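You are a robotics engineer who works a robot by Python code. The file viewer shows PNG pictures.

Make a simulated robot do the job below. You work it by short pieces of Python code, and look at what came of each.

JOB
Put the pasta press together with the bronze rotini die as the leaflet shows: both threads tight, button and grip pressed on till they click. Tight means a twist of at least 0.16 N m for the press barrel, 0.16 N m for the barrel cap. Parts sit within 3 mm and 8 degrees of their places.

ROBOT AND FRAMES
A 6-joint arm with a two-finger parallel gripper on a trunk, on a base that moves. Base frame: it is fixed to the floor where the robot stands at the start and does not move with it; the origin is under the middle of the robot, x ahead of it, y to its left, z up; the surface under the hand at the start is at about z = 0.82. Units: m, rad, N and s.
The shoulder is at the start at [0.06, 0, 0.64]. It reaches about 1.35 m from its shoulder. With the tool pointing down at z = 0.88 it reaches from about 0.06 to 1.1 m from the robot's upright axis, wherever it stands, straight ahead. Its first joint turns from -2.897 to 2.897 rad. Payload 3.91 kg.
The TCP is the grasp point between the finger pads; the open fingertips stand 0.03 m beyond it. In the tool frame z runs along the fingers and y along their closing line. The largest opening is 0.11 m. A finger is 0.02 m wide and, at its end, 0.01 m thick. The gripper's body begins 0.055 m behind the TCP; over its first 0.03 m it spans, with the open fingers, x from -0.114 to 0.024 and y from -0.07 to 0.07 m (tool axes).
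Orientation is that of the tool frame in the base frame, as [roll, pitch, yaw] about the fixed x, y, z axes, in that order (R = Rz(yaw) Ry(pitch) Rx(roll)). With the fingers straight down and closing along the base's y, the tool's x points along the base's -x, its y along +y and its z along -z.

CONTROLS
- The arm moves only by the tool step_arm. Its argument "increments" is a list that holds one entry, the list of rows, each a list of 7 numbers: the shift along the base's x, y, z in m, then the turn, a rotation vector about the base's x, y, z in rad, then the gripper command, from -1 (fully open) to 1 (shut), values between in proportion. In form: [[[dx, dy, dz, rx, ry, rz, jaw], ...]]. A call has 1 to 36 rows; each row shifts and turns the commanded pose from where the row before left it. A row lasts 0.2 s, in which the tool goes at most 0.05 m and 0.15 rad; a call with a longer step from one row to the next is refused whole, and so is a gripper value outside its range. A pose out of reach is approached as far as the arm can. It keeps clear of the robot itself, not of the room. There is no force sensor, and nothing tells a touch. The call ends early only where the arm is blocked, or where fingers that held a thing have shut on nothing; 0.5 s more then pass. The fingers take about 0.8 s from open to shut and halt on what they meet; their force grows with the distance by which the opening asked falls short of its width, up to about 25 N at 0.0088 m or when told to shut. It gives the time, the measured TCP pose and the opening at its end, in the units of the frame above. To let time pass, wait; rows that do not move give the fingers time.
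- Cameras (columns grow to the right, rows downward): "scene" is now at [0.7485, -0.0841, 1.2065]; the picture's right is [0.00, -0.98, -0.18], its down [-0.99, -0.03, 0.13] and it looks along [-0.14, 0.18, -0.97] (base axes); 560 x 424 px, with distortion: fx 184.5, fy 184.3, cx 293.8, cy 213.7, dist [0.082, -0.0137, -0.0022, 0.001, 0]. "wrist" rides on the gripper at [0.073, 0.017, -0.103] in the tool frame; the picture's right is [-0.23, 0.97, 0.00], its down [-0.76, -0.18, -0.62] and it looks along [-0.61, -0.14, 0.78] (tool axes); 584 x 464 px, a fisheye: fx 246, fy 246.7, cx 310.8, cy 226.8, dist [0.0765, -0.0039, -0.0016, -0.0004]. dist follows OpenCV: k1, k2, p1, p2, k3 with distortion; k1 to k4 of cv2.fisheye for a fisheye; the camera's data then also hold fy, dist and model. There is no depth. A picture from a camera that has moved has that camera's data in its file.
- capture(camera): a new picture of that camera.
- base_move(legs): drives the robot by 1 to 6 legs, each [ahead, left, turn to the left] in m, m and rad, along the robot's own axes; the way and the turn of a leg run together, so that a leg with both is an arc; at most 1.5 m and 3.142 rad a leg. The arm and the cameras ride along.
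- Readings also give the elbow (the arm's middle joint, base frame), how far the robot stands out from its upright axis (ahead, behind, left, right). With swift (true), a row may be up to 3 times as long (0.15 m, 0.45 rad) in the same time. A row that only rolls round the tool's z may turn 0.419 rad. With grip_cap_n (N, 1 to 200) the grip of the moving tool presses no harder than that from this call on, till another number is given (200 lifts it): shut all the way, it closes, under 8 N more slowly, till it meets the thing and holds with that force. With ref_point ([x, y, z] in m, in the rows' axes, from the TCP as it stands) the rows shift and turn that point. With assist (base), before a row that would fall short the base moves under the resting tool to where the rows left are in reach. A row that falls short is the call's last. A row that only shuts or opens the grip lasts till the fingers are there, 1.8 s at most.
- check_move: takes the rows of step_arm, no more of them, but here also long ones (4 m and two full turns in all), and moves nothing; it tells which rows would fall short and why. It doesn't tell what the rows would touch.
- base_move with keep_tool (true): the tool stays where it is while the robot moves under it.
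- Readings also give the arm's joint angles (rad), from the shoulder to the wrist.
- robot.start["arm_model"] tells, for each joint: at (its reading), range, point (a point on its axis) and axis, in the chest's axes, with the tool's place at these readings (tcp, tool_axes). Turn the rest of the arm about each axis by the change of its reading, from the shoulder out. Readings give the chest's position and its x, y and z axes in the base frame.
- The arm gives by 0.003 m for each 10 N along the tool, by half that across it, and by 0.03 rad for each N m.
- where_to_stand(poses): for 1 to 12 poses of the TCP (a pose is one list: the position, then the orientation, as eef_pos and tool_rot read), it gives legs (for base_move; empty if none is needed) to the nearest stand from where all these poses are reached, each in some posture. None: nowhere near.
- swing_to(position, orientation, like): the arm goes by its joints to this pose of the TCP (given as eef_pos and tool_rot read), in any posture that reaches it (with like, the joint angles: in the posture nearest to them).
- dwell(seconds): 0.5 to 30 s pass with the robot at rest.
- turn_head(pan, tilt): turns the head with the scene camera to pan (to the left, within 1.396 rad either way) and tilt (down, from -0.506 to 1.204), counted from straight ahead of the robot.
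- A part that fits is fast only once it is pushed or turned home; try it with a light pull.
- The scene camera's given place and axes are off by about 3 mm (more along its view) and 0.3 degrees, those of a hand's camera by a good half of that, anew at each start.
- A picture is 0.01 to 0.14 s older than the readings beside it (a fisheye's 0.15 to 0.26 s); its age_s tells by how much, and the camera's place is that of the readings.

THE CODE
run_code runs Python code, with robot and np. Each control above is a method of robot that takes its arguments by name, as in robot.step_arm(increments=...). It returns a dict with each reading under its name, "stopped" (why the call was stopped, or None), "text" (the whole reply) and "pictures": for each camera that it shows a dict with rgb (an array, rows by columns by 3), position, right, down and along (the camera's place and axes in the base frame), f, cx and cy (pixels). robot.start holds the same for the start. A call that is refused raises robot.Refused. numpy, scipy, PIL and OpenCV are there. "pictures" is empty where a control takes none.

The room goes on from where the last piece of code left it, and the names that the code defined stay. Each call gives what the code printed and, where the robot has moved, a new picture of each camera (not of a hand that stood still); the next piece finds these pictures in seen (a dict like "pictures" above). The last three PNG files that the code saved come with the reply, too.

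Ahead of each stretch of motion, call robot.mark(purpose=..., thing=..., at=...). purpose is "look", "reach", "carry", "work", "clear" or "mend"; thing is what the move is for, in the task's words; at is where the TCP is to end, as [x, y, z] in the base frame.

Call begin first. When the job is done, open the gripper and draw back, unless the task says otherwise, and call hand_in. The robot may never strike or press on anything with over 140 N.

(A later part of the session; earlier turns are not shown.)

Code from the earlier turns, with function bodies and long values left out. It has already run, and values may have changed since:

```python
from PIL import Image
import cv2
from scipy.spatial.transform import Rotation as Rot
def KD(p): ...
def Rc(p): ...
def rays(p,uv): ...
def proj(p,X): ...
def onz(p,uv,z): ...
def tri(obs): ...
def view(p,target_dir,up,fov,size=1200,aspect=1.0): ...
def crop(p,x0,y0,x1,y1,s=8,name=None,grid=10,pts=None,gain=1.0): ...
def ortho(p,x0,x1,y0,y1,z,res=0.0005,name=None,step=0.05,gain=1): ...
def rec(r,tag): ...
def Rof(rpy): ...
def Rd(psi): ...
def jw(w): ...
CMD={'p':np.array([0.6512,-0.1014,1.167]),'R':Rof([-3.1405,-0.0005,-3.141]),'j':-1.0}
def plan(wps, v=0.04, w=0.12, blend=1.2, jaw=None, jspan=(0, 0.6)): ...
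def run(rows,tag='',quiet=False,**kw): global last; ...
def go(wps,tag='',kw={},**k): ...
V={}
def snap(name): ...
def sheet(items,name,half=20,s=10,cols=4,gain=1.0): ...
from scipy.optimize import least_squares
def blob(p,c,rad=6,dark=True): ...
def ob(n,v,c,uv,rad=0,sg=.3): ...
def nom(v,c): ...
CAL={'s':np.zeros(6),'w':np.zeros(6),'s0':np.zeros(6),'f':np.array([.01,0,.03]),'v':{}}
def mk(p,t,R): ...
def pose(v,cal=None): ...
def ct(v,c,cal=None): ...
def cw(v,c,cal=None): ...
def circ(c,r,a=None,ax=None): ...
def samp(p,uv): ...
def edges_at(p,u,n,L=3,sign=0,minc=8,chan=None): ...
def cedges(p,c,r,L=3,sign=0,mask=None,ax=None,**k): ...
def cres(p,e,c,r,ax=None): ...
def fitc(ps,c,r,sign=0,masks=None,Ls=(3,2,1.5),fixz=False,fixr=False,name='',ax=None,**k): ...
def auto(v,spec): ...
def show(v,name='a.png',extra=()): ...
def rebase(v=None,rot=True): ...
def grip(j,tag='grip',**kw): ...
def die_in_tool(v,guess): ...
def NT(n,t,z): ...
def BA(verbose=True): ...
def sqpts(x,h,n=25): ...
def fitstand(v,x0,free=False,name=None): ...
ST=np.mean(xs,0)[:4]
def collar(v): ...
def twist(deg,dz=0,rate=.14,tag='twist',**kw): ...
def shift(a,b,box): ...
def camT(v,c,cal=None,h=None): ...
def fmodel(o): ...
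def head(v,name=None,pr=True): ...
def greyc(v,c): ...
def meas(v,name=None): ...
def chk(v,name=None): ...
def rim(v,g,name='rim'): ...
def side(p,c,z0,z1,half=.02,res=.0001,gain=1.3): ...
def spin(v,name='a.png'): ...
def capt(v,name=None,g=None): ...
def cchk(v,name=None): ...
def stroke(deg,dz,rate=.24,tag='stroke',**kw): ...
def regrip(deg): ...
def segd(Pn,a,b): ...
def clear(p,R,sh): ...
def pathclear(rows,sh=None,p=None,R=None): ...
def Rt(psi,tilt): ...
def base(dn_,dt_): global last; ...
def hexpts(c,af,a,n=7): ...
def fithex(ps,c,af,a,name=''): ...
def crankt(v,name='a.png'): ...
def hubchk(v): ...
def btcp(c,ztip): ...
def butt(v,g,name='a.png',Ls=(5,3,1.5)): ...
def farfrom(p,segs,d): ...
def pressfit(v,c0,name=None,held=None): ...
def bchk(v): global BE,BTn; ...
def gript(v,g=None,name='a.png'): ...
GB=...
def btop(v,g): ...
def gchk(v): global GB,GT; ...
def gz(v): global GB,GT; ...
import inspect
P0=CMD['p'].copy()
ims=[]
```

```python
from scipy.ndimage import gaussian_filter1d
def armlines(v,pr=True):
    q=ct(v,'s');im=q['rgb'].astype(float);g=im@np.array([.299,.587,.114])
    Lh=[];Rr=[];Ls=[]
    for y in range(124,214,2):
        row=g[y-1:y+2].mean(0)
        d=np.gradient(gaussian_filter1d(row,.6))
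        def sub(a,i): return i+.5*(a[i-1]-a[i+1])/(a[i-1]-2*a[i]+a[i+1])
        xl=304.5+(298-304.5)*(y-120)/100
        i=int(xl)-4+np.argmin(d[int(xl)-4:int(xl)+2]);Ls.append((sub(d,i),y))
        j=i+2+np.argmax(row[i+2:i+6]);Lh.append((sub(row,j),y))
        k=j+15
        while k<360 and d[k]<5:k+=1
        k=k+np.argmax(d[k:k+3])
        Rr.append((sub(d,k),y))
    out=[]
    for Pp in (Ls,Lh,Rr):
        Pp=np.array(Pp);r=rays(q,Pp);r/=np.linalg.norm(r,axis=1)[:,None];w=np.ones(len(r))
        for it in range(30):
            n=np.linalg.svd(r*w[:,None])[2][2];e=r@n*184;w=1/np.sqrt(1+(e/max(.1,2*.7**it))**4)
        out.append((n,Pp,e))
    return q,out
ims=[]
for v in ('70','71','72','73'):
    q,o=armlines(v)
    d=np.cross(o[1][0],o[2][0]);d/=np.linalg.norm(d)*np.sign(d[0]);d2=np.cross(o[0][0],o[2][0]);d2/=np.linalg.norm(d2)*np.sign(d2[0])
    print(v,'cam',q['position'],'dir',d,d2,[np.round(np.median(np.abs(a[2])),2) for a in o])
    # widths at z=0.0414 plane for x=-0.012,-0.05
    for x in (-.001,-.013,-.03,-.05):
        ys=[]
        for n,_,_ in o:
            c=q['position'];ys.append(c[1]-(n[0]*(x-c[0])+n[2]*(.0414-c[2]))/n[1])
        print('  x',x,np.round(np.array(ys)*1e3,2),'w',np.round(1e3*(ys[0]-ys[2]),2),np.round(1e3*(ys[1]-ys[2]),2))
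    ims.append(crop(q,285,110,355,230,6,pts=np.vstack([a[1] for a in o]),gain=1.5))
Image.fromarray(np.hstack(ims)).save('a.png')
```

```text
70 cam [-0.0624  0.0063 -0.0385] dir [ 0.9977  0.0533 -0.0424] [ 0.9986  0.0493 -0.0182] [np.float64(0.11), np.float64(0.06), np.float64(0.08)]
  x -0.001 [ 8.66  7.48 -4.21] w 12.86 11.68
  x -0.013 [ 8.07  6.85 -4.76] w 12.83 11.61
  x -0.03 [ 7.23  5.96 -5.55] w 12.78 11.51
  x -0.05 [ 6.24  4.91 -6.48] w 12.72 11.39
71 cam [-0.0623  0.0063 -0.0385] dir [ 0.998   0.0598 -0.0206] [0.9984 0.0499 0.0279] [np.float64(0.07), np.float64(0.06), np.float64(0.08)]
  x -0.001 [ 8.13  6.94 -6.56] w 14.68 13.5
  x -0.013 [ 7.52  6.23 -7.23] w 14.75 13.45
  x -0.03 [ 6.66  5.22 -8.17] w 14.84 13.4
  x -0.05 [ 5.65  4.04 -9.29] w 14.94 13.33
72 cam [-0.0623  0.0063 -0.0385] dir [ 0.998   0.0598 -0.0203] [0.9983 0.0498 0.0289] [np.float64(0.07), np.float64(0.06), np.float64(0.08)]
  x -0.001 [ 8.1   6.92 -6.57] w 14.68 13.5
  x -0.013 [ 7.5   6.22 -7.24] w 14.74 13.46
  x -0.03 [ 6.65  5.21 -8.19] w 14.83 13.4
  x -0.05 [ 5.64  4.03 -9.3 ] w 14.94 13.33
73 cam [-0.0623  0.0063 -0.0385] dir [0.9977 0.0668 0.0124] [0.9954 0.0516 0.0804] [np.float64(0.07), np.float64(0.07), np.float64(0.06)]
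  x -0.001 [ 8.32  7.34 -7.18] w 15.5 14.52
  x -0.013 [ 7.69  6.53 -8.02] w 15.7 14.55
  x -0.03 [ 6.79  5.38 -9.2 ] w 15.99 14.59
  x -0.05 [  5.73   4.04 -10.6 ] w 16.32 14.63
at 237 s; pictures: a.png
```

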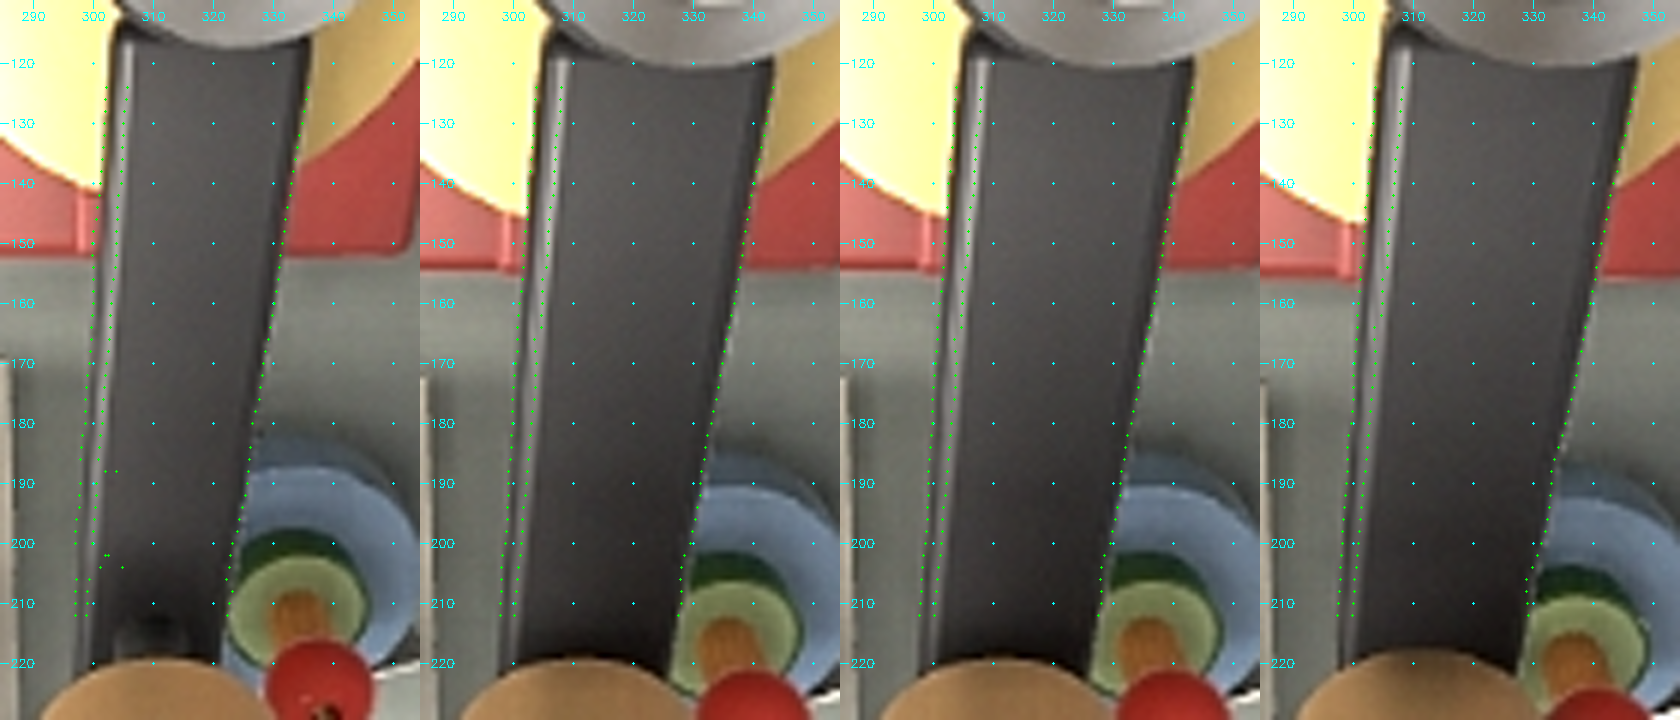

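```python
def armchk(v):
    q,o=armlines(v);c=q['position'];out=[]
    for x in (-.001,-.013,-.05):
        ys=[c[1]-(n[0]*(x-c[0])+n[2]*(.0414-c[2]))/n[1] for n,_,_ in o]
        w=.5*((ys[0]-ys[2])/.0157+(ys[1]-ys[2])/.0144);out.append(c[2]+(.0414-c[2])/w)
    print(v,'arm top z in tool at x=-1,-13,-50 mm:',np.round(np.array(out)*1e3,2));return out
for v in ('70','72','73'):armchk(v)
go([(P0+[0,0,-.015],None,.0025)],'press2',blend=.5)
gz('74');armchk('74');show('74')
```

```text
70 arm top z in tool at x=-1,-13,-50 mm: [59.5  59.93 61.3 ]
72 arm top z in tool at x=-1,-13,-50 mm: [46.86 46.8  46.61]
73 arm top z in tool at x=-1,-13,-50 mm: [41.56 40.98 39.23]
press2 t 237.9 pos [0.7829, 0.1515, 1.0821] rot [3.138, 0.007, -1.835] open 0.022 err mm [-1.9 -3.1  3.4] mrad [5.5 1.7 0. ] stopped None
head 74 [-0.56 -1.43  0.27] 77 / 116
grip top (tool) c [-0.0002  0.0001 -0.0014] r 0.0074 med px 0.58 [72, 71]
grip bottom (tool) c [-0.0008  0.0003  0.0406] r 0.0110 med px 0.55 [28, 32]
stand 74 [0.8031 0.2181 0.8375] yaw -15.24 [0.0738 0.0741] med 0.18 [array([ 6, 22,  6, 14]), array([16, 25,  4, 25])]
button c [0.8044 0.2198 1.0732] r 0.0090 med px 0.43 [37]
grip bottom - pin top mm [ -1.1887  -1.859  -37.0253] bottom z by stand 1.0400034122456696
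74 arm top z in tool at x=-1,-13,-50 mm: [41.62 40.4  36.87]
at 238 s; pictures: scene, wrist, b.png, a.png
```

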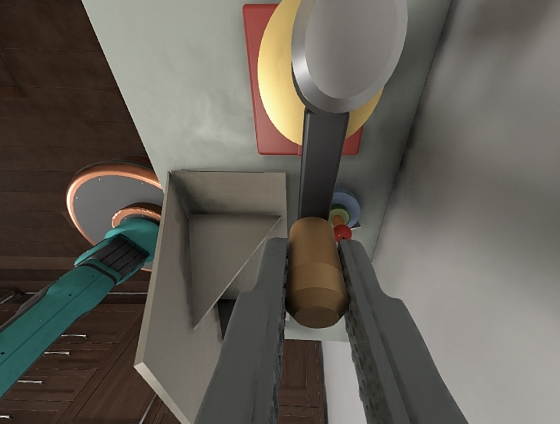

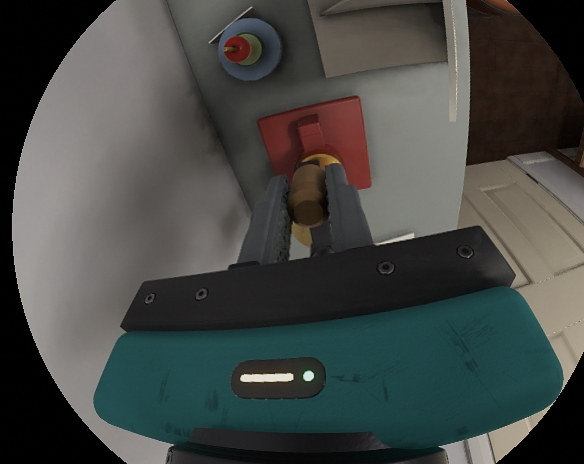

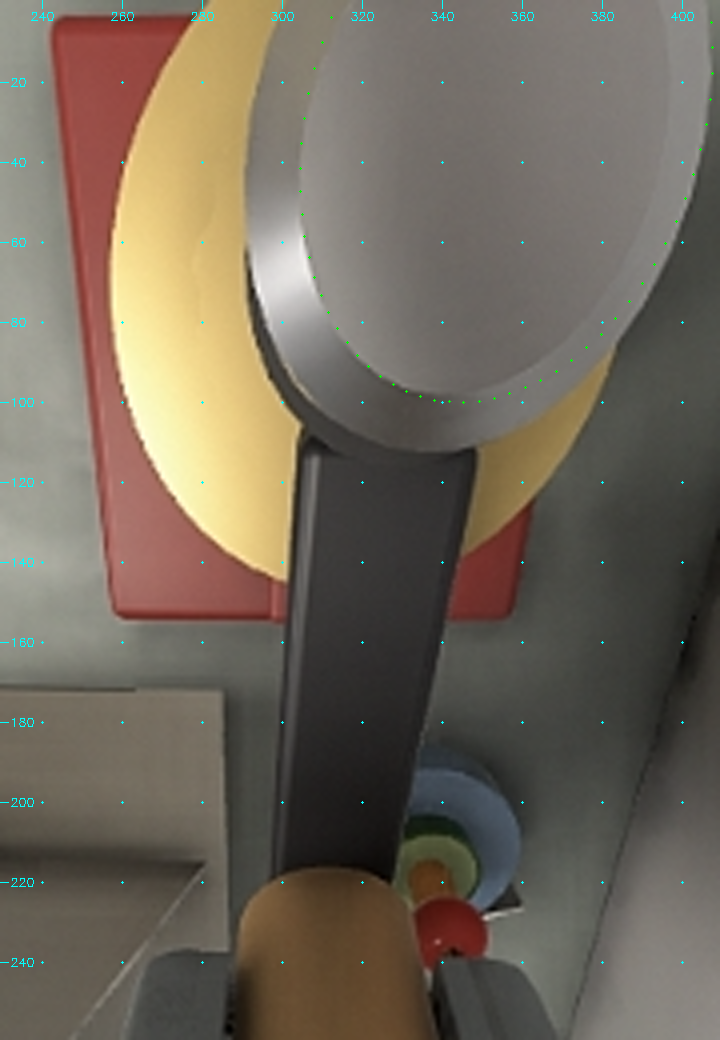

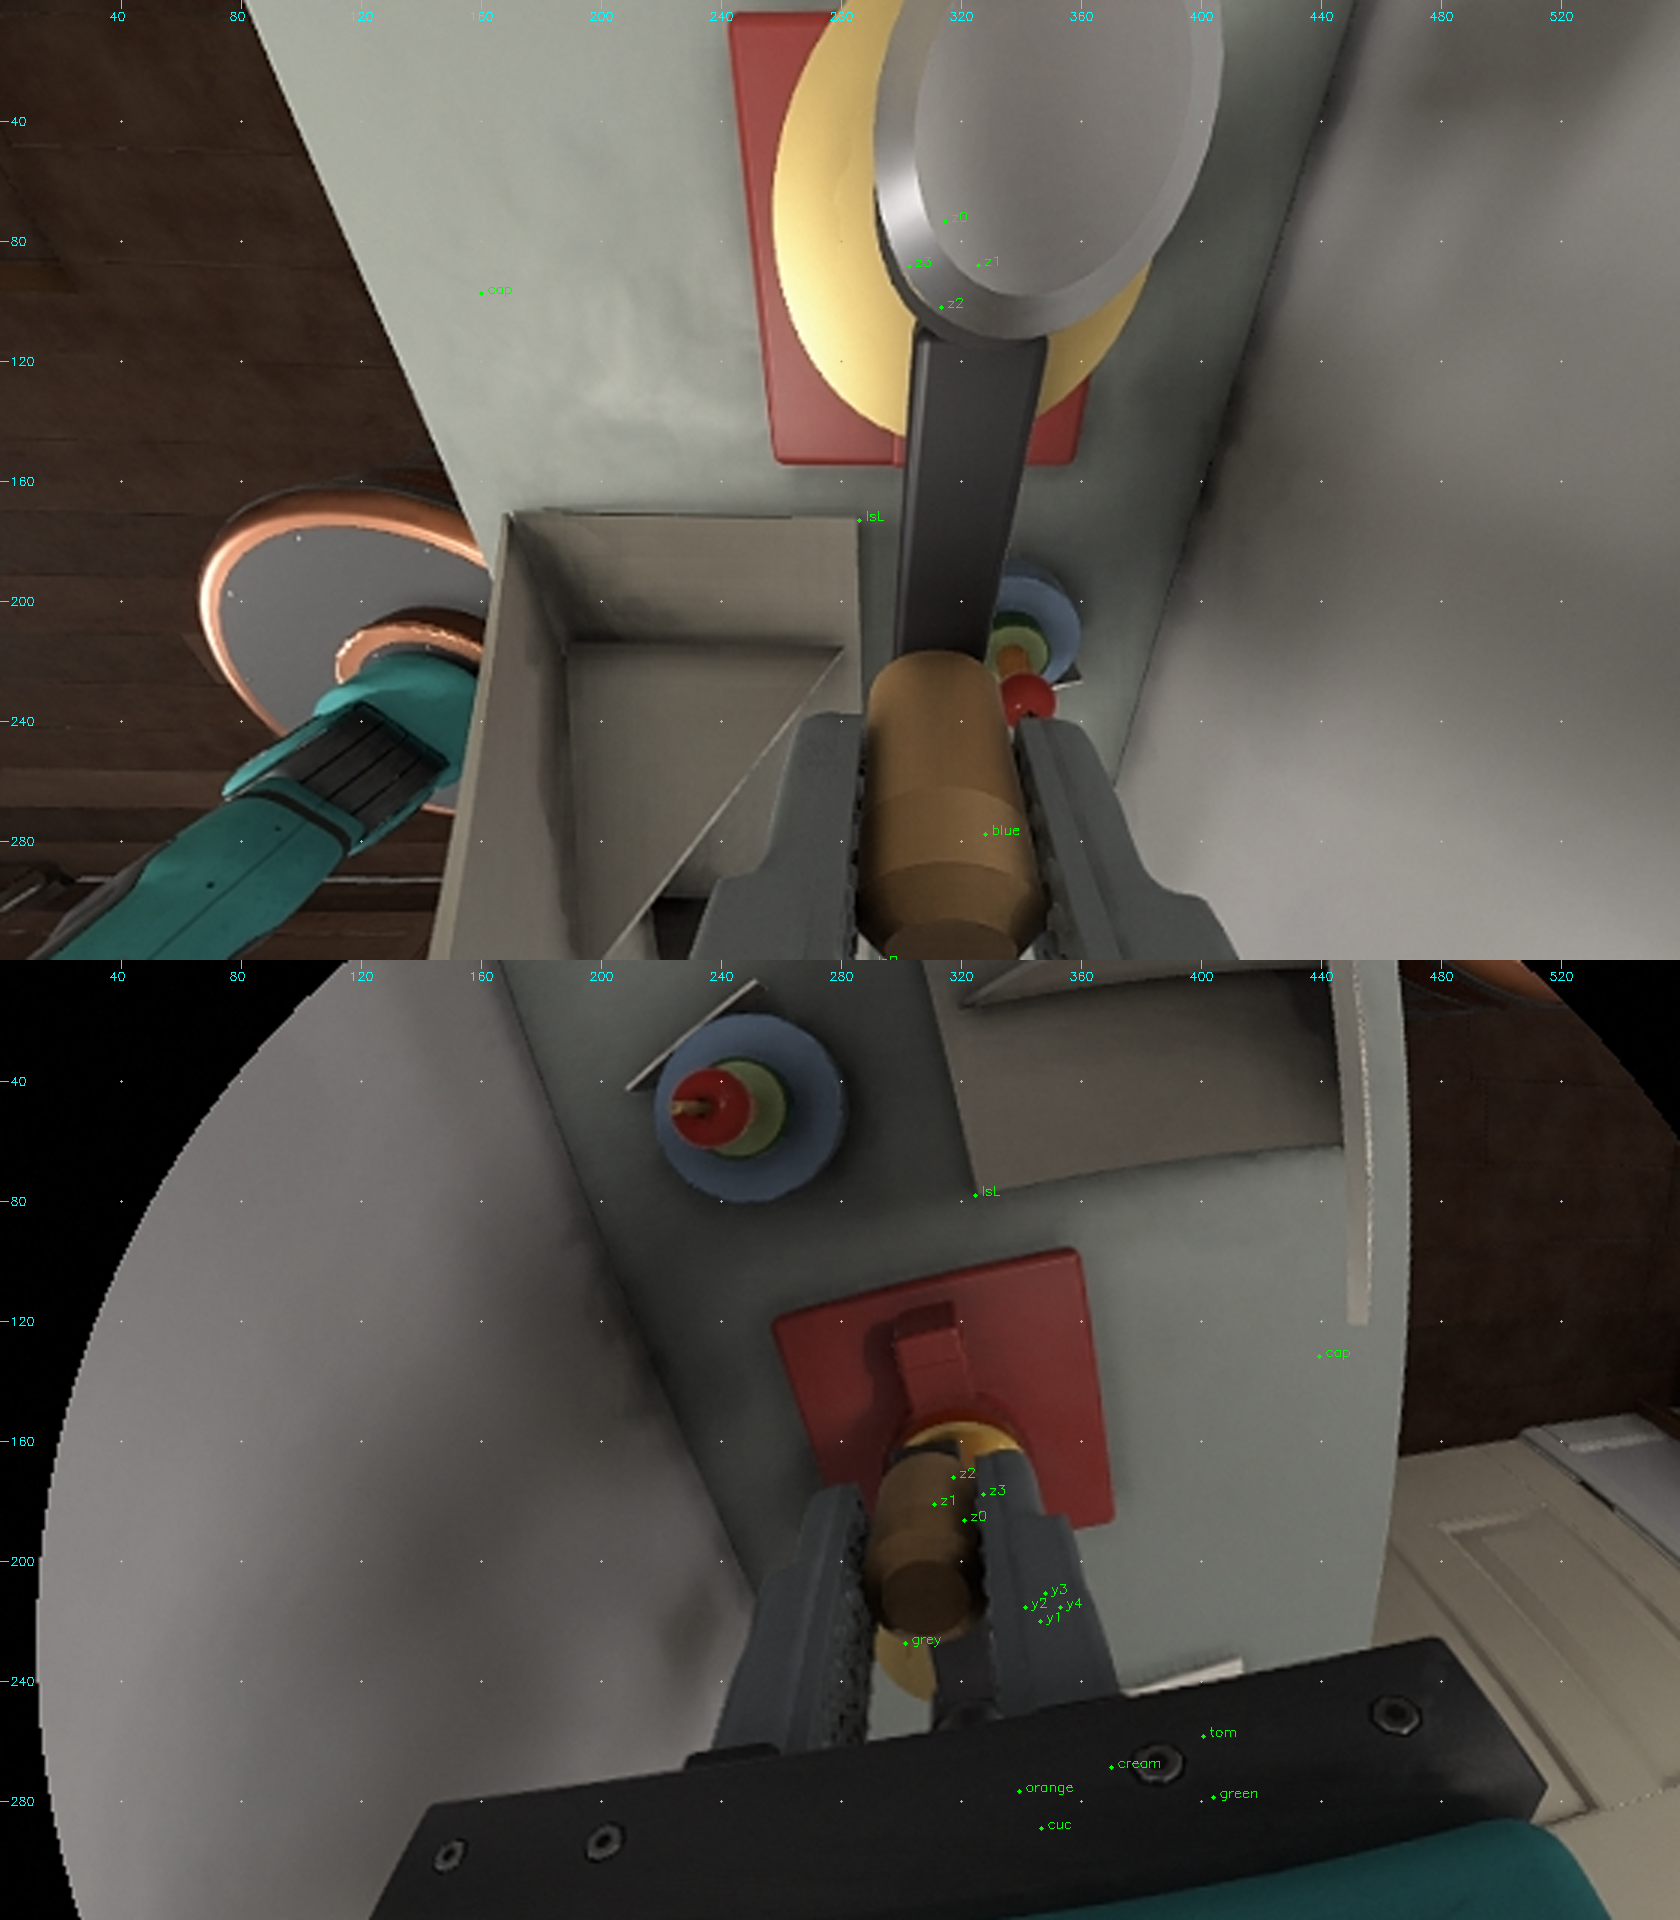

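```python
def btn(v,c0,r=.009,Ls=(4,2,1.5)):
    q=ct(v,'s');b,r,it=fitc([q],c0,r,name='button(tool) '+v,minc=1.5,Ls=Ls,fixr=True);return b,it[0]
def capc(v,c0,r,fixr=True):
    q=ct(v,'s');b,r,it=fitc([q],c0,r,name='cap(tool) '+v,minc=5,Ls=(4,2,1.5),fixr=fixr,sign=-1,chan=(0,1,-.5));return b,it[0]
def fit3(v,uv,r):
    q=ct(v,'s');uv=np.array(uv,float)
    so=least_squares(lambda x:cres(q,uv,x,r,None),[-.069,-.004,.02 if r<.02 else .08],x_scale=.001);return so.x
g={'72':[(305,72),(334,110),(374,57),(347,19.5)],'73':[(305,65),(338,109.5),(386.5,45),(352,.8)],'74':[(305,52),(341,98.5),(397,22),(315,0)]}
ims=[];BT={}
for v in g:
    b,it=btn(v,fit3(v,g[v],.009),Ls=(2,1.5));BT[v]=b;p,R=pose(v);print('  world',p+R.apply(b))
    ims.append(crop(it[0],240,0,420,160,3,pts=it[2],grid=20))
Image.fromarray(np.hstack(ims)).save('a.png')
```

```text
button(tool) 72 c [-0.0692 -0.0032  0.026 ] r 0.0090 med px 0.10 [72]
  world [0.8051 0.2211 1.0688]
button(tool) 73 c [-0.0696 -0.0032  0.018 ] r 0.0090 med px 0.20 [68]
  world [0.805  0.2204 1.069 ]
button(tool) 74 c [-0.0719 -0.003   0.0139] r 0.0090 med px 0.10 [50]
  world [0.8045 0.2202 1.0687]
at 238 s; pictures: a.png
```

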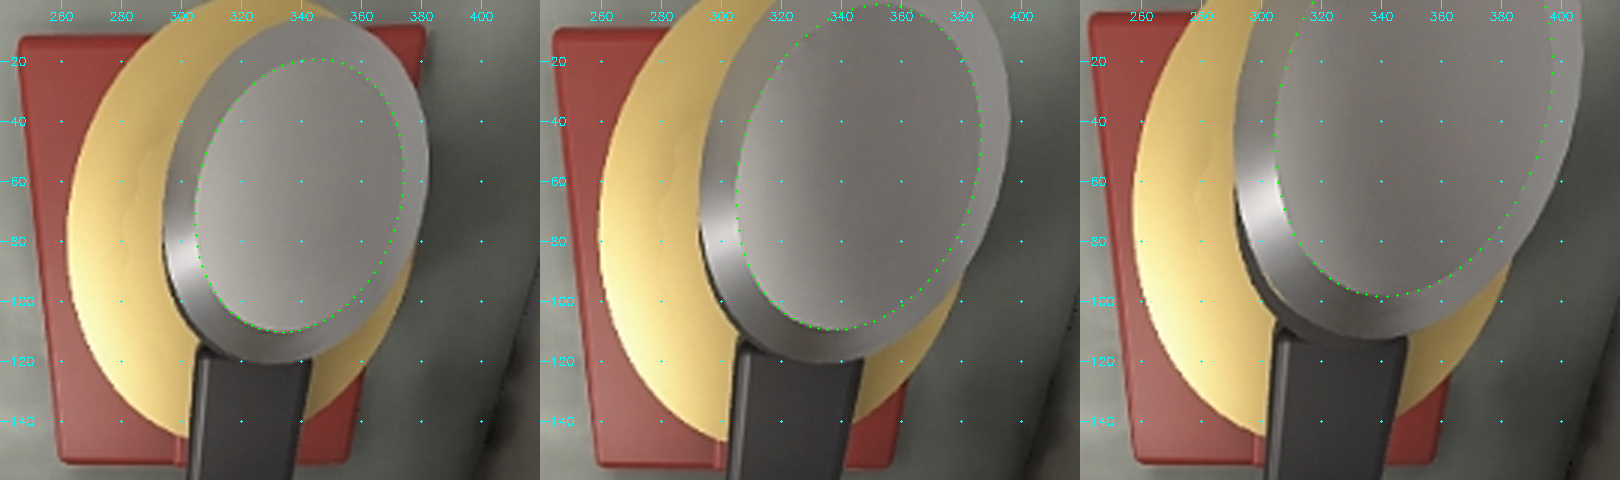

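```python
robot.mark(purpose='work',thing='grip',at=[0.7848,0.1546,1.0937])
go([(P0+[0,0,0.0],None,.004)],'pull',blend=.5)
gz('75');armchk('75');show('75')
b,it=btn('75',BT['72'],Ls=(6,4,2,1.5));p,R=pose('75');print(p+R.apply(b));crop(it[0],230,0,410,260,4,'b.png',pts=it[2],grid=20);
```

```text
pull t 239.2 pos [0.7837, 0.1536, 1.0915] rot [3.139, -0.003, -1.834] open 0.022 err mm [-1.1 -1.  -2.2] mrad [-4.4  3.3  1. ] stopped None
head 75 [-0.3  -1.74  0.34] 66 / 116
grip top (tool) c [-0.0003  0.     -0.0014] r 0.0074 med px 0.55 [72, 72]
grip bottom (tool) c [-0.0005  0.0005  0.0409] r 0.0110 med px 0.55 [29, 32]
stand 75 [0.8041 0.2196 0.8401] yaw -15.24 [0.0738 0.0741] med 0.16 [array([ 6, 21,  7, 14]), array([16, 25,  4, 25])]
button c [0.8047 0.2205 1.0747] r 0.0090 med px 0.28 [58]
grip bottom - pin top mm [ -0.9593  -1.0518 -29.4619] bottom z by stand 1.046473824208581
75 arm top z in tool at x=-1,-13,-50 mm: [41.71 40.85 38.33]
button(tool) 75 c [-0.0698 -0.0036  0.0262] r 0.0090 med px 0.44 [42]
[0.8053 0.22   1.0651]
at 239 s; pictures: scene, wrist, a.png, b.png
```

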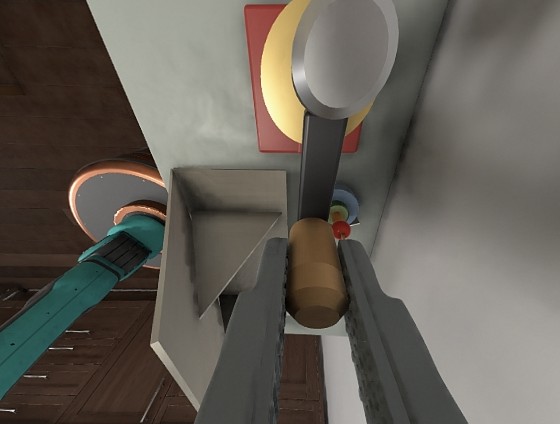

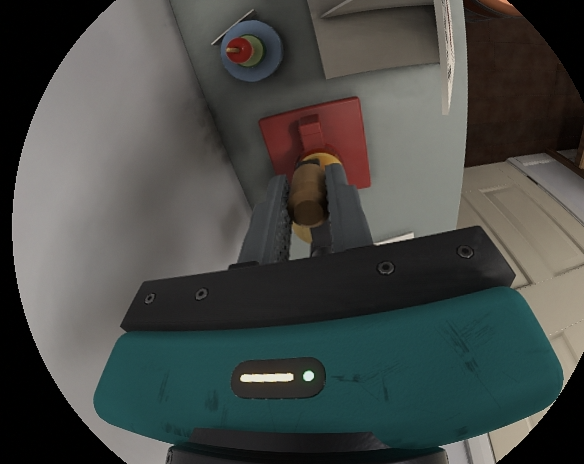

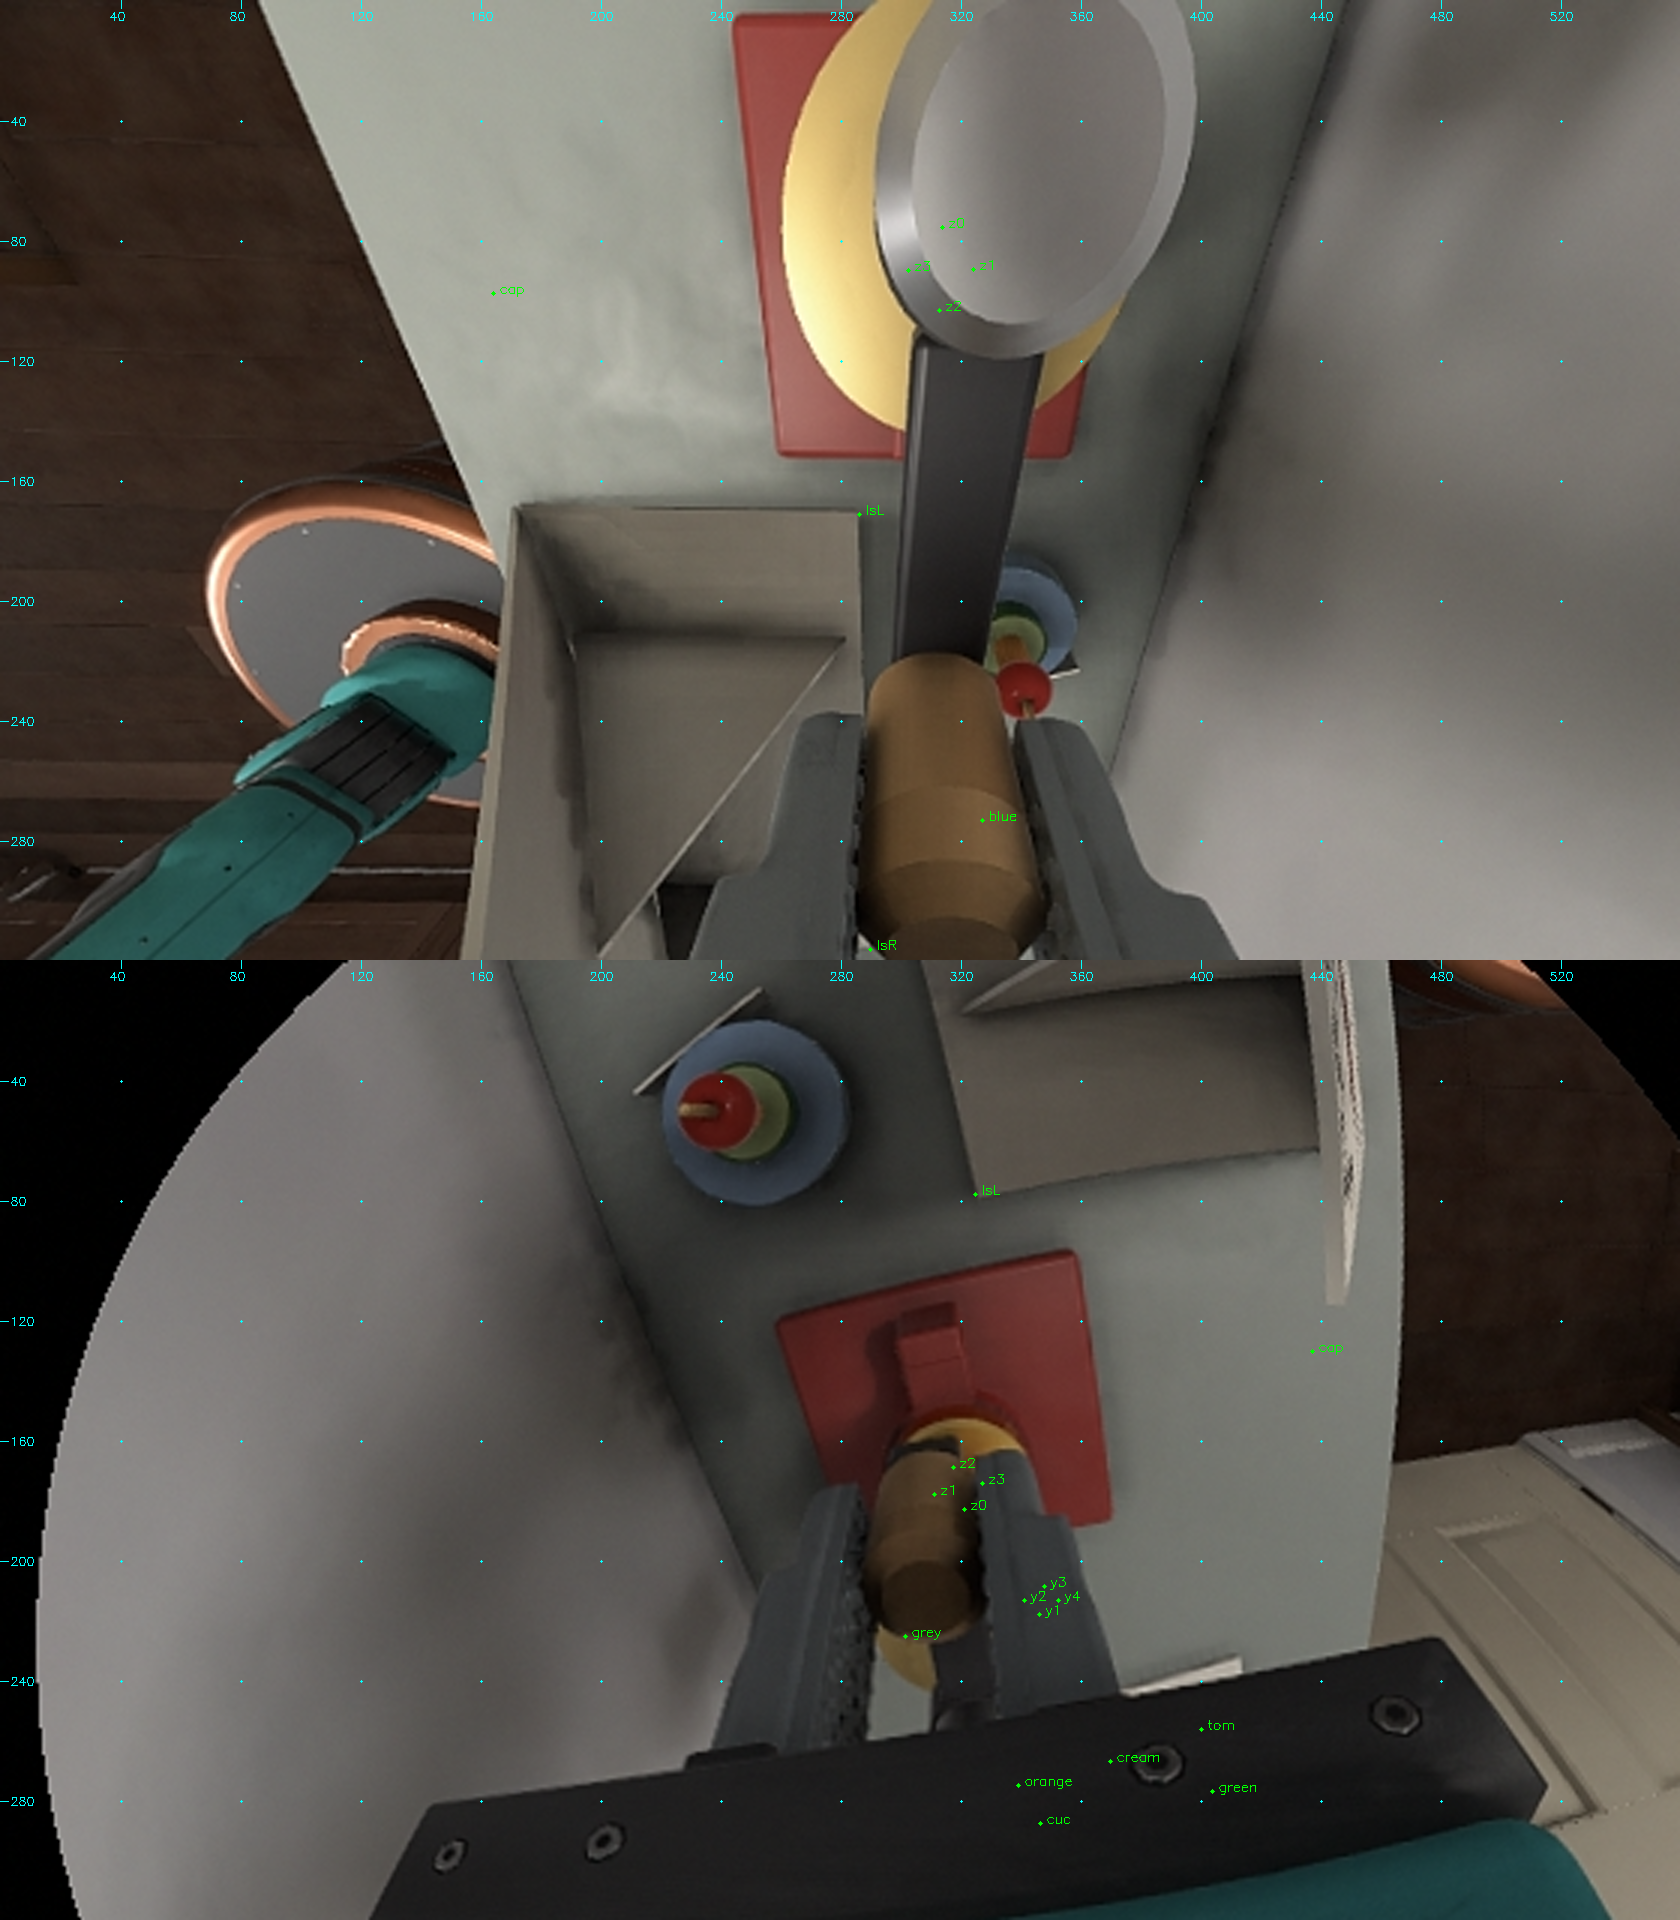

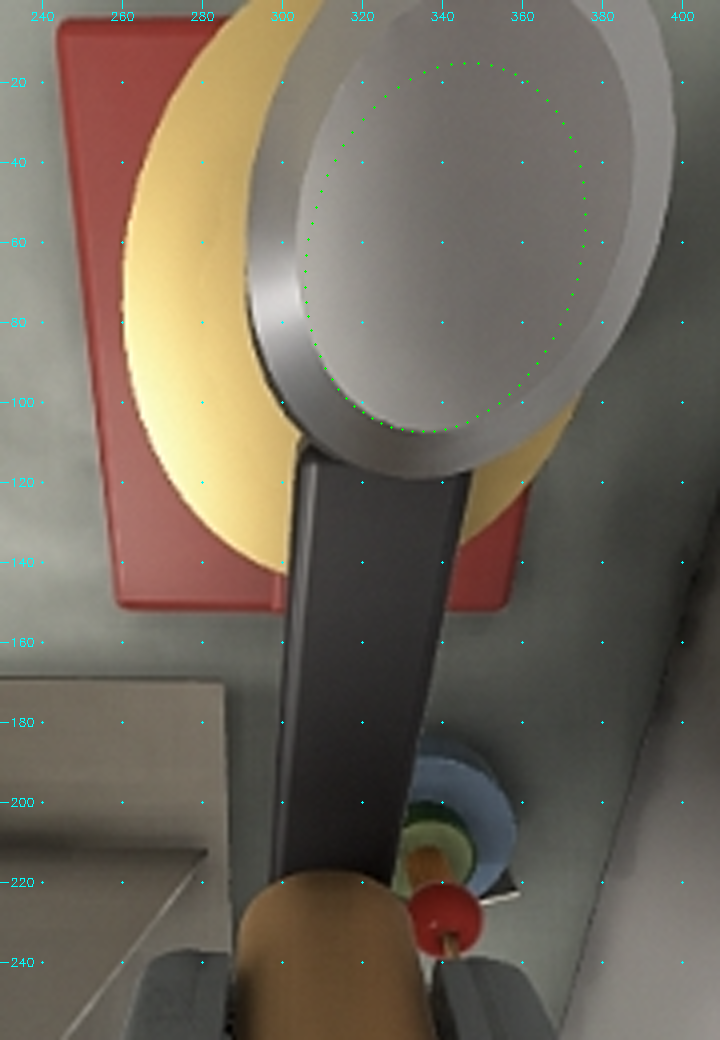

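```python
b,it=btn('75',fit3('75',[(303.5,62),(337,107.5),(388,40),(338,0)],.009),Ls=(2,1.5));BT['75']=b
def relpose(v0,v1):
    D=[]
    p0,R0=pose(v0)
    for c in 'sw':
        a=cw(v0,c);ta=ct(v0,c);tb=ct(v1,c)
        A=cv2.cvtColor(a['rgb'],cv2.COLOR_RGB2GRAY);B=cv2.cvtColor(tb['rgb'],cv2.COLOR_RGB2GRAY)
        def nm(I):
            I=np.log(I.astype(np.float32)+12);I=cv2.GaussianBlur(I,(0,0),.8)-cv2.GaussianBlur(I,(0,0),5);return np.clip(128+250*I,0,255).astype(np.uint8)
        A=nm(A);B=nm(B)
        regs={'s':[((8,8,80,140),0.0),((8,150,55,280),0.0),((168,166,182,178),.82),((280,168,290,178),.82),((340,188,358,212),.83),((120,10,230,100),.82),((170,100,240,160),.82)],
              'w':[((205,5,285,80),.83),((318,66,330,80),.82),((380,85,425,225),.82),((470,150,520,175),0.0),((475,60,540,150),0.0)]}[c]
        for (x0,y0,x1,y1),z in regs:
            m=np.zeros_like(A);m[y0:y1,x0:x1]=1
            if c=='w':m[25:70,218:272]=0
            u=cv2.goodFeaturesToTrack(A,25,.15,5,mask=m,blockSize=7)
            if u is None:continue
            w,s,_=cv2.calcOpticalFlowPyrLK(A,B,u,None,winSize=(15,15),maxLevel=1);u2,s2,_=cv2.calcOpticalFlowPyrLK(B,A,w,None,winSize=(15,15),maxLevel=1)
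            ok=(s[:,0]>0)&(np.linalg.norm(u2-u,axis=2)[:,0]<.2)
            if not ok.any():continue
            r=rays(a,u[ok,0]);X=a['position']+r*((z-a['position'][2])/r[:,2])[:,None];D.append((tb,X,w[ok,0]))
    f=lambda x:np.concatenate([(proj(tb,(Rot.from_rotvec(x[3:])*R0).inv().apply(X-p0-x[:3]))-w).ravel() for tb,X,w in D])
    so=least_squares(f,np.zeros(6),x_scale=.001,loss='soft_l1',f_scale=.5);so=least_squares(f,so.x,x_scale=.001,loss='cauchy',f_scale=.2)
    print(v0,v1,'move mm',np.round(so.x[:3]*1e3,2),'mrad',np.round(so.x[3:]*1e3,1),'n',len(so.fun)//2,'med',np.round(np.median(np.abs(so.fun)),2),'cmd mm',np.round((V[v1]['cmd']['p']-V[v0]['cmd']['p'])*1e3,1))
    p1=p0+so.x[:3];R1=Rot.from_rotvec(so.x[3:])*R0
    CAL['v'][v1]=np.r_[p1-V[v1]['p'],(R1*V[v1]['R'].inv()).as_rotvec()]
for v in ('73','74','75'):relpose('72',v)
def capw(v):
    q=cw(v,'s');b=BT[v];p,R=pose(v);b=p+R.apply(b)
    return fitc([q],[.805,.2213,1.007],.031,name='cap '+v,masks=[farfrom(q,[(b,b,.013),(b-[0,0,.02],p+R.apply(GB),.010)],0)],Ls=(4,2,1.5),minc=4,fixr=True)
for v in ('72','73','74','75'):
    p,R=pose(v);fitstand(v,ST);capw(v);print('  button',p+R.apply(BT[v]))
```

```text
button(tool) 75 c [-0.0701 -0.0029  0.0165] r 0.0090 med px 0.24 [60]
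72 73 move mm [ 0.22 -0.92 -7.03] mrad [ 5.4 -1.   0.5] n 92 med 0.15 cmd mm [  0.   0. -10.]
72 74 move mm [ -0.37  -1.82 -10.79] mrad [-1.   0.6  0.8] n 83 med 0.13 cmd mm [  0.   0. -15.]
72 75 move mm [-0.13 -0.29 -2.28] mrad [-13.5   3.7  -0.3] n 94 med 0.16 cmd mm [ 0.  0. -0.]
stand 72 [0.8046 0.222  0.8374] yaw -15.03 [0.0738 0.0741] med 0.29 [array([ 8, 21, 11, 15]), array([17, 25,  4, 25])]
cap 72 c [0.8045 0.2215 1.0077] r 0.0310 med px 0.06 [35]
  button [0.8051 0.2211 1.0688]
stand 73 [0.8042 0.2194 0.8391] yaw -15.11 [0.0738 0.0741] med 0.15 [array([ 6, 22,  0, 14]), array([17, 25,  4, 25])]
cap 73 c [0.8049 0.2215 1.0085] r 0.0310 med px 0.09 [31]
  button [0.8053 0.2206 1.0701]
stand 74 [0.8041 0.2196 0.8388] yaw -15.19 [0.0738 0.0741] med 0.18 [array([ 6, 22,  6, 14]), array([16, 25,  4, 25])]
cap 74 c [0.8045 0.2217 1.0075] r 0.0310 med px 0.09 [29]
  button [0.8051 0.2219 1.07  ]
stand 75 [0.8043 0.2199 0.8403] yaw -15.33 [0.0738 0.0741] med 0.16 [array([ 6, 21,  7, 14]), array([16, 25,  4, 25])]
cap 75 c [0.8046 0.2219 1.008 ] r 0.0310 med px 0.03 [29]
  button [0.8048 0.2215 1.075 ]
at 239 s; pictures: none, as the robot has not moved
```

```python
robot.mark(purpose='work',thing='grip',at=[0.7848,0.1546,1.087])
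go([(P0+[0,0,-.0075],None,.003)],'down',blend=.5)
gz('76');armchk('76');relpose('72','76')
b,it=btn('76',BT['73']+[0,0,.001],Ls=(6,4,2,1.5));BT['76']=b;p,R=pose('76');print(p+R.apply(b));capw('76');crop(it[0],230,0,410,260,4,'b.png',pts=it[2],grid=20);
```

```text
down t 240.5 pos [0.7836, 0.1535, 1.0853] rot [3.141, -0.003, -1.834] open 0.022 err mm [-1.2 -1.1 -0.9] mrad [-4.9  1.4  1. ] stopped None
head 76 [-0.31 -1.35  0.27] 64 / 116
grip top (tool) c [-0.0004  0.     -0.0014] r 0.0074 med px 0.55 [72, 72]
grip bottom (tool) c [-0.0004  0.0006  0.0409] r 0.0110 med px 0.52 [26, 32]
stand 76 [0.8038 0.219  0.8379] yaw -15.20 [0.0738 0.0741] med 0.16 [array([ 6, 21,  6, 14]), array([16, 25,  4, 25])]
button c [0.8046 0.2208 1.0739] r 0.0090 med px 0.51 [44]
grip bottom - pin top mm [ -1.0671  -1.6042 -34.7595] bottom z by stand 1.0425269093298215
76 arm top z in tool at x=-1,-13,-50 mm: [41.7  40.88 38.44]
72 76 move mm [ 0.35 -0.7  -7.54] mrad [-10.6   2.9   0.3] n 91 med 0.15 cmd mm [ 0.   0.  -7.5]
button(tool) 76 c [-0.0709 -0.0035  0.0211] r 0.0090 med px 0.47 [47]
[0.8061 0.2218 1.0654]
cap 76 c [0.8045 0.2216 1.0081] r 0.0310 med px 0.02 [32]
at 241 s; pictures: scene, wrist, a.png, b.png
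```

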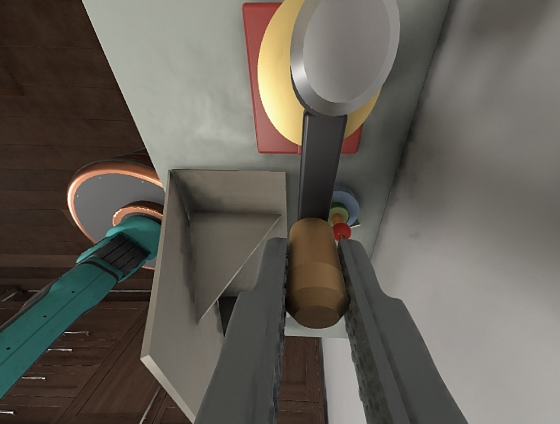

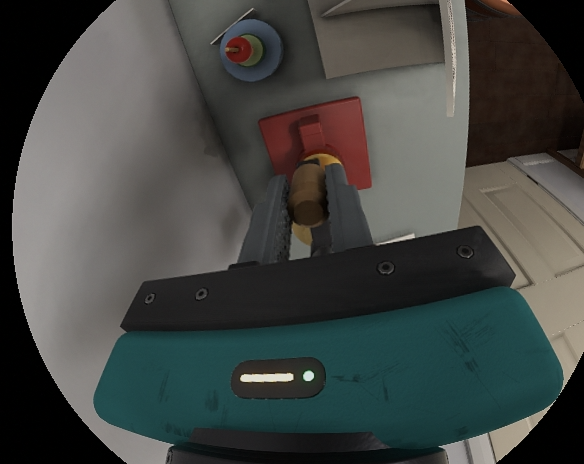

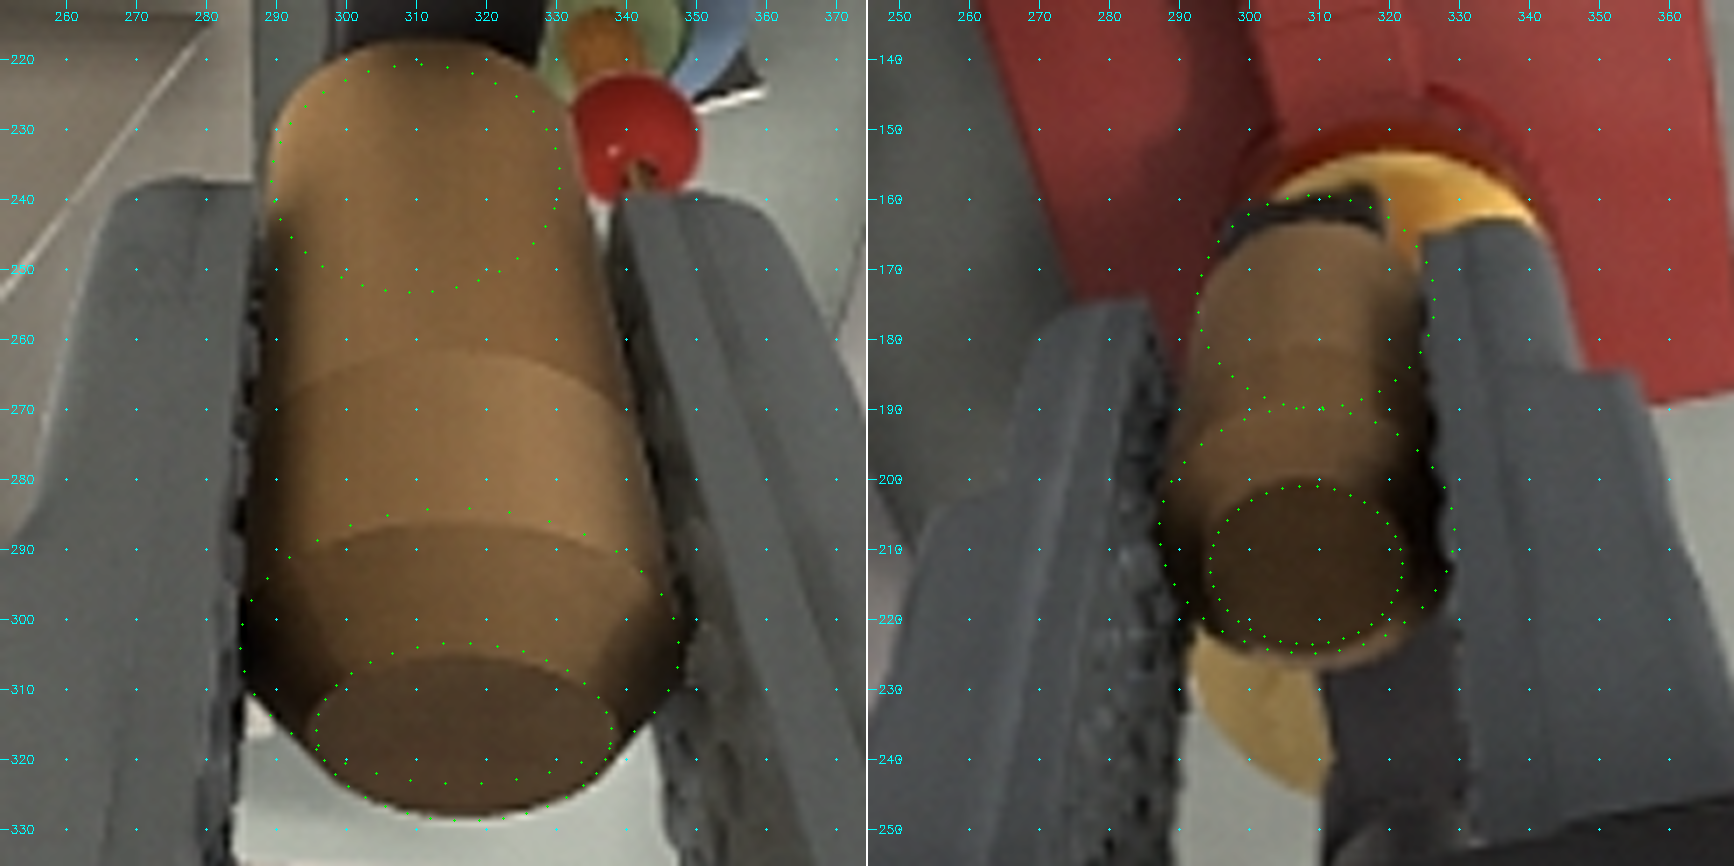

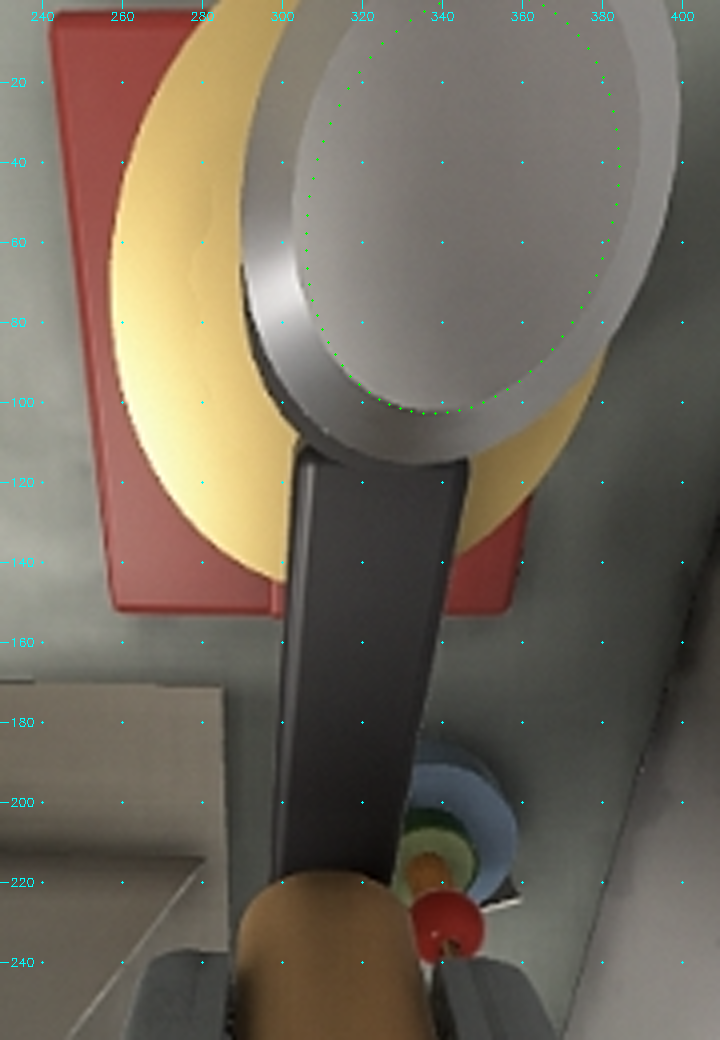

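```python
b,it=btn('76',fit3('76',[(302.8,55),(338,102.5),(389.5,30),(323,0)],.009),Ls=(2,1.5));BT['76']=b;p,R=pose('76');bw=p+R.apply(b);print('button',bw)
assert bw[2]<1.0715
robot.mark(purpose='clear',thing='grip',at=[0.7848,0.1546,1.19])
grip(jw(.042),'open')
rows=plan([(np.array([0.7848,0.1546,1.19]),None,.022)],jaw=-1,jspan=(.55,1),blend=.5)
print(np.round(rows,4));print(pathclear(rows))
```

```text
button(tool) 76 c [-0.0711 -0.0027  0.0159] r 0.0090 med px 0.10 [55]
button [0.8054 0.2222 1.0705]
open t 241.2 pos [0.7843, 0.156, 1.0837] rot [3.137, 0.004, -1.833] open 0.0421 err mm [-0.5  1.4 -2.5] mrad [2.8 3.4 2. ] stopped None
[[ 0.      0.      0.01    0.      0.      0.      0.2364]
 [ 0.      0.      0.0209  0.      0.      0.      0.2364]
 [ 0.      0.      0.021   0.      0.      0.      0.2364]
 [ 0.      0.      0.021   0.      0.      0.     -0.0842]
 [ 0.      0.      0.0209  0.      0.      0.     -0.5421]
 [ 0.      0.      0.01    0.      0.      0.     -1.    ]]
clear mm {'fore': 134, 'upper': 255, 'wrist': 97, 'body': 56, 'head': 82, 'cam': 86, 'fing': 36, 'wall': 87}
0.03658035926471543
at 241 s; pictures: scene, wrist
```

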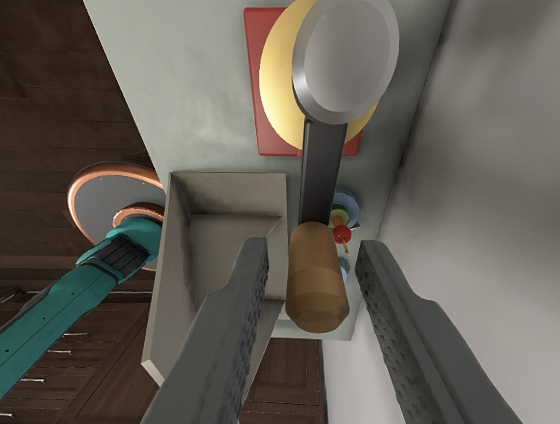

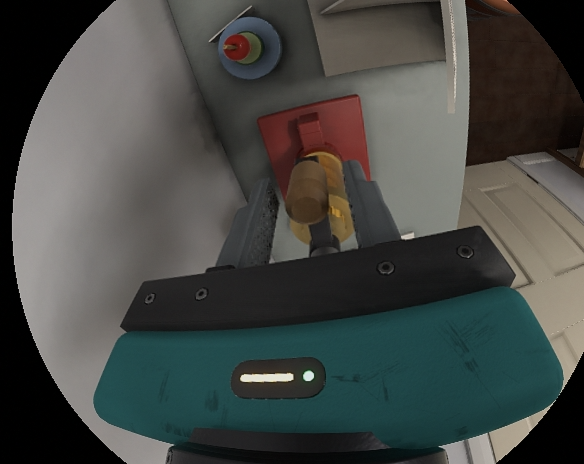

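```python
snap('77');head('77');armchk('77');relpose('72','77')
b,it=btn('77',fit3('77',[(305,65),(340,112),(389,45),(350,1)],.009),Ls=(3,2,1.5));BT['77']=b;p,R=pose('77');print('button',p+R.apply(b));capw('77')
ps=[ct('77','s'),ct('77','w')]
g0=tri([(ps[0],(318,322)),(ps[1],(304,209))])[0]
c,r,i2=fitc(ps,g0,.0074,name='grip top',minc=1.5);print('grip top world',p+R.apply(c))
a=armchk('77');print('arm top world',p+R.apply([-.001,0,a[0]]),p+R.apply([-.05,0,a[2]]))
crop(it[0],230,0,410,340,4,'b.png',pts=np.r_[it[2],i2[0][2]],grid=20);crop(ps[1],260,120,370,270,8,'a.png',pts=i2[1][2],gain=1.6);
```

```text
head 77 [-0.61 -1.35 -0.01] 90 / 116
77 arm top z in tool at x=-1,-13,-50 mm: [41.16 40.32 37.83]
72 77 move mm [ 0.23  1.23 -9.03] mrad [-5.5  2.2  0.4] n 90 med 0.16 cmd mm [ 0.   0.  -7.5]
button(tool) 77 c [-0.0692 -0.003   0.0157] r 0.0090 med px 0.10 [64]
button [0.8051 0.2223 1.0696]
cap 77 c [0.8043 0.2217 1.0072] r 0.0310 med px 0.09 [31]
grip top c [ 0.0017 -0.0004 -0.0016] r 0.0074 med px 0.52 [66, 71]
grip top world [0.784  0.1544 1.0868]
77 arm top z in tool at x=-1,-13,-50 mm: [41.16 40.32 37.83]
arm top world [0.7843 0.1573 1.044 ] [0.7971 0.2046 1.0474]
at 241 s; pictures: b.png, a.png
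```

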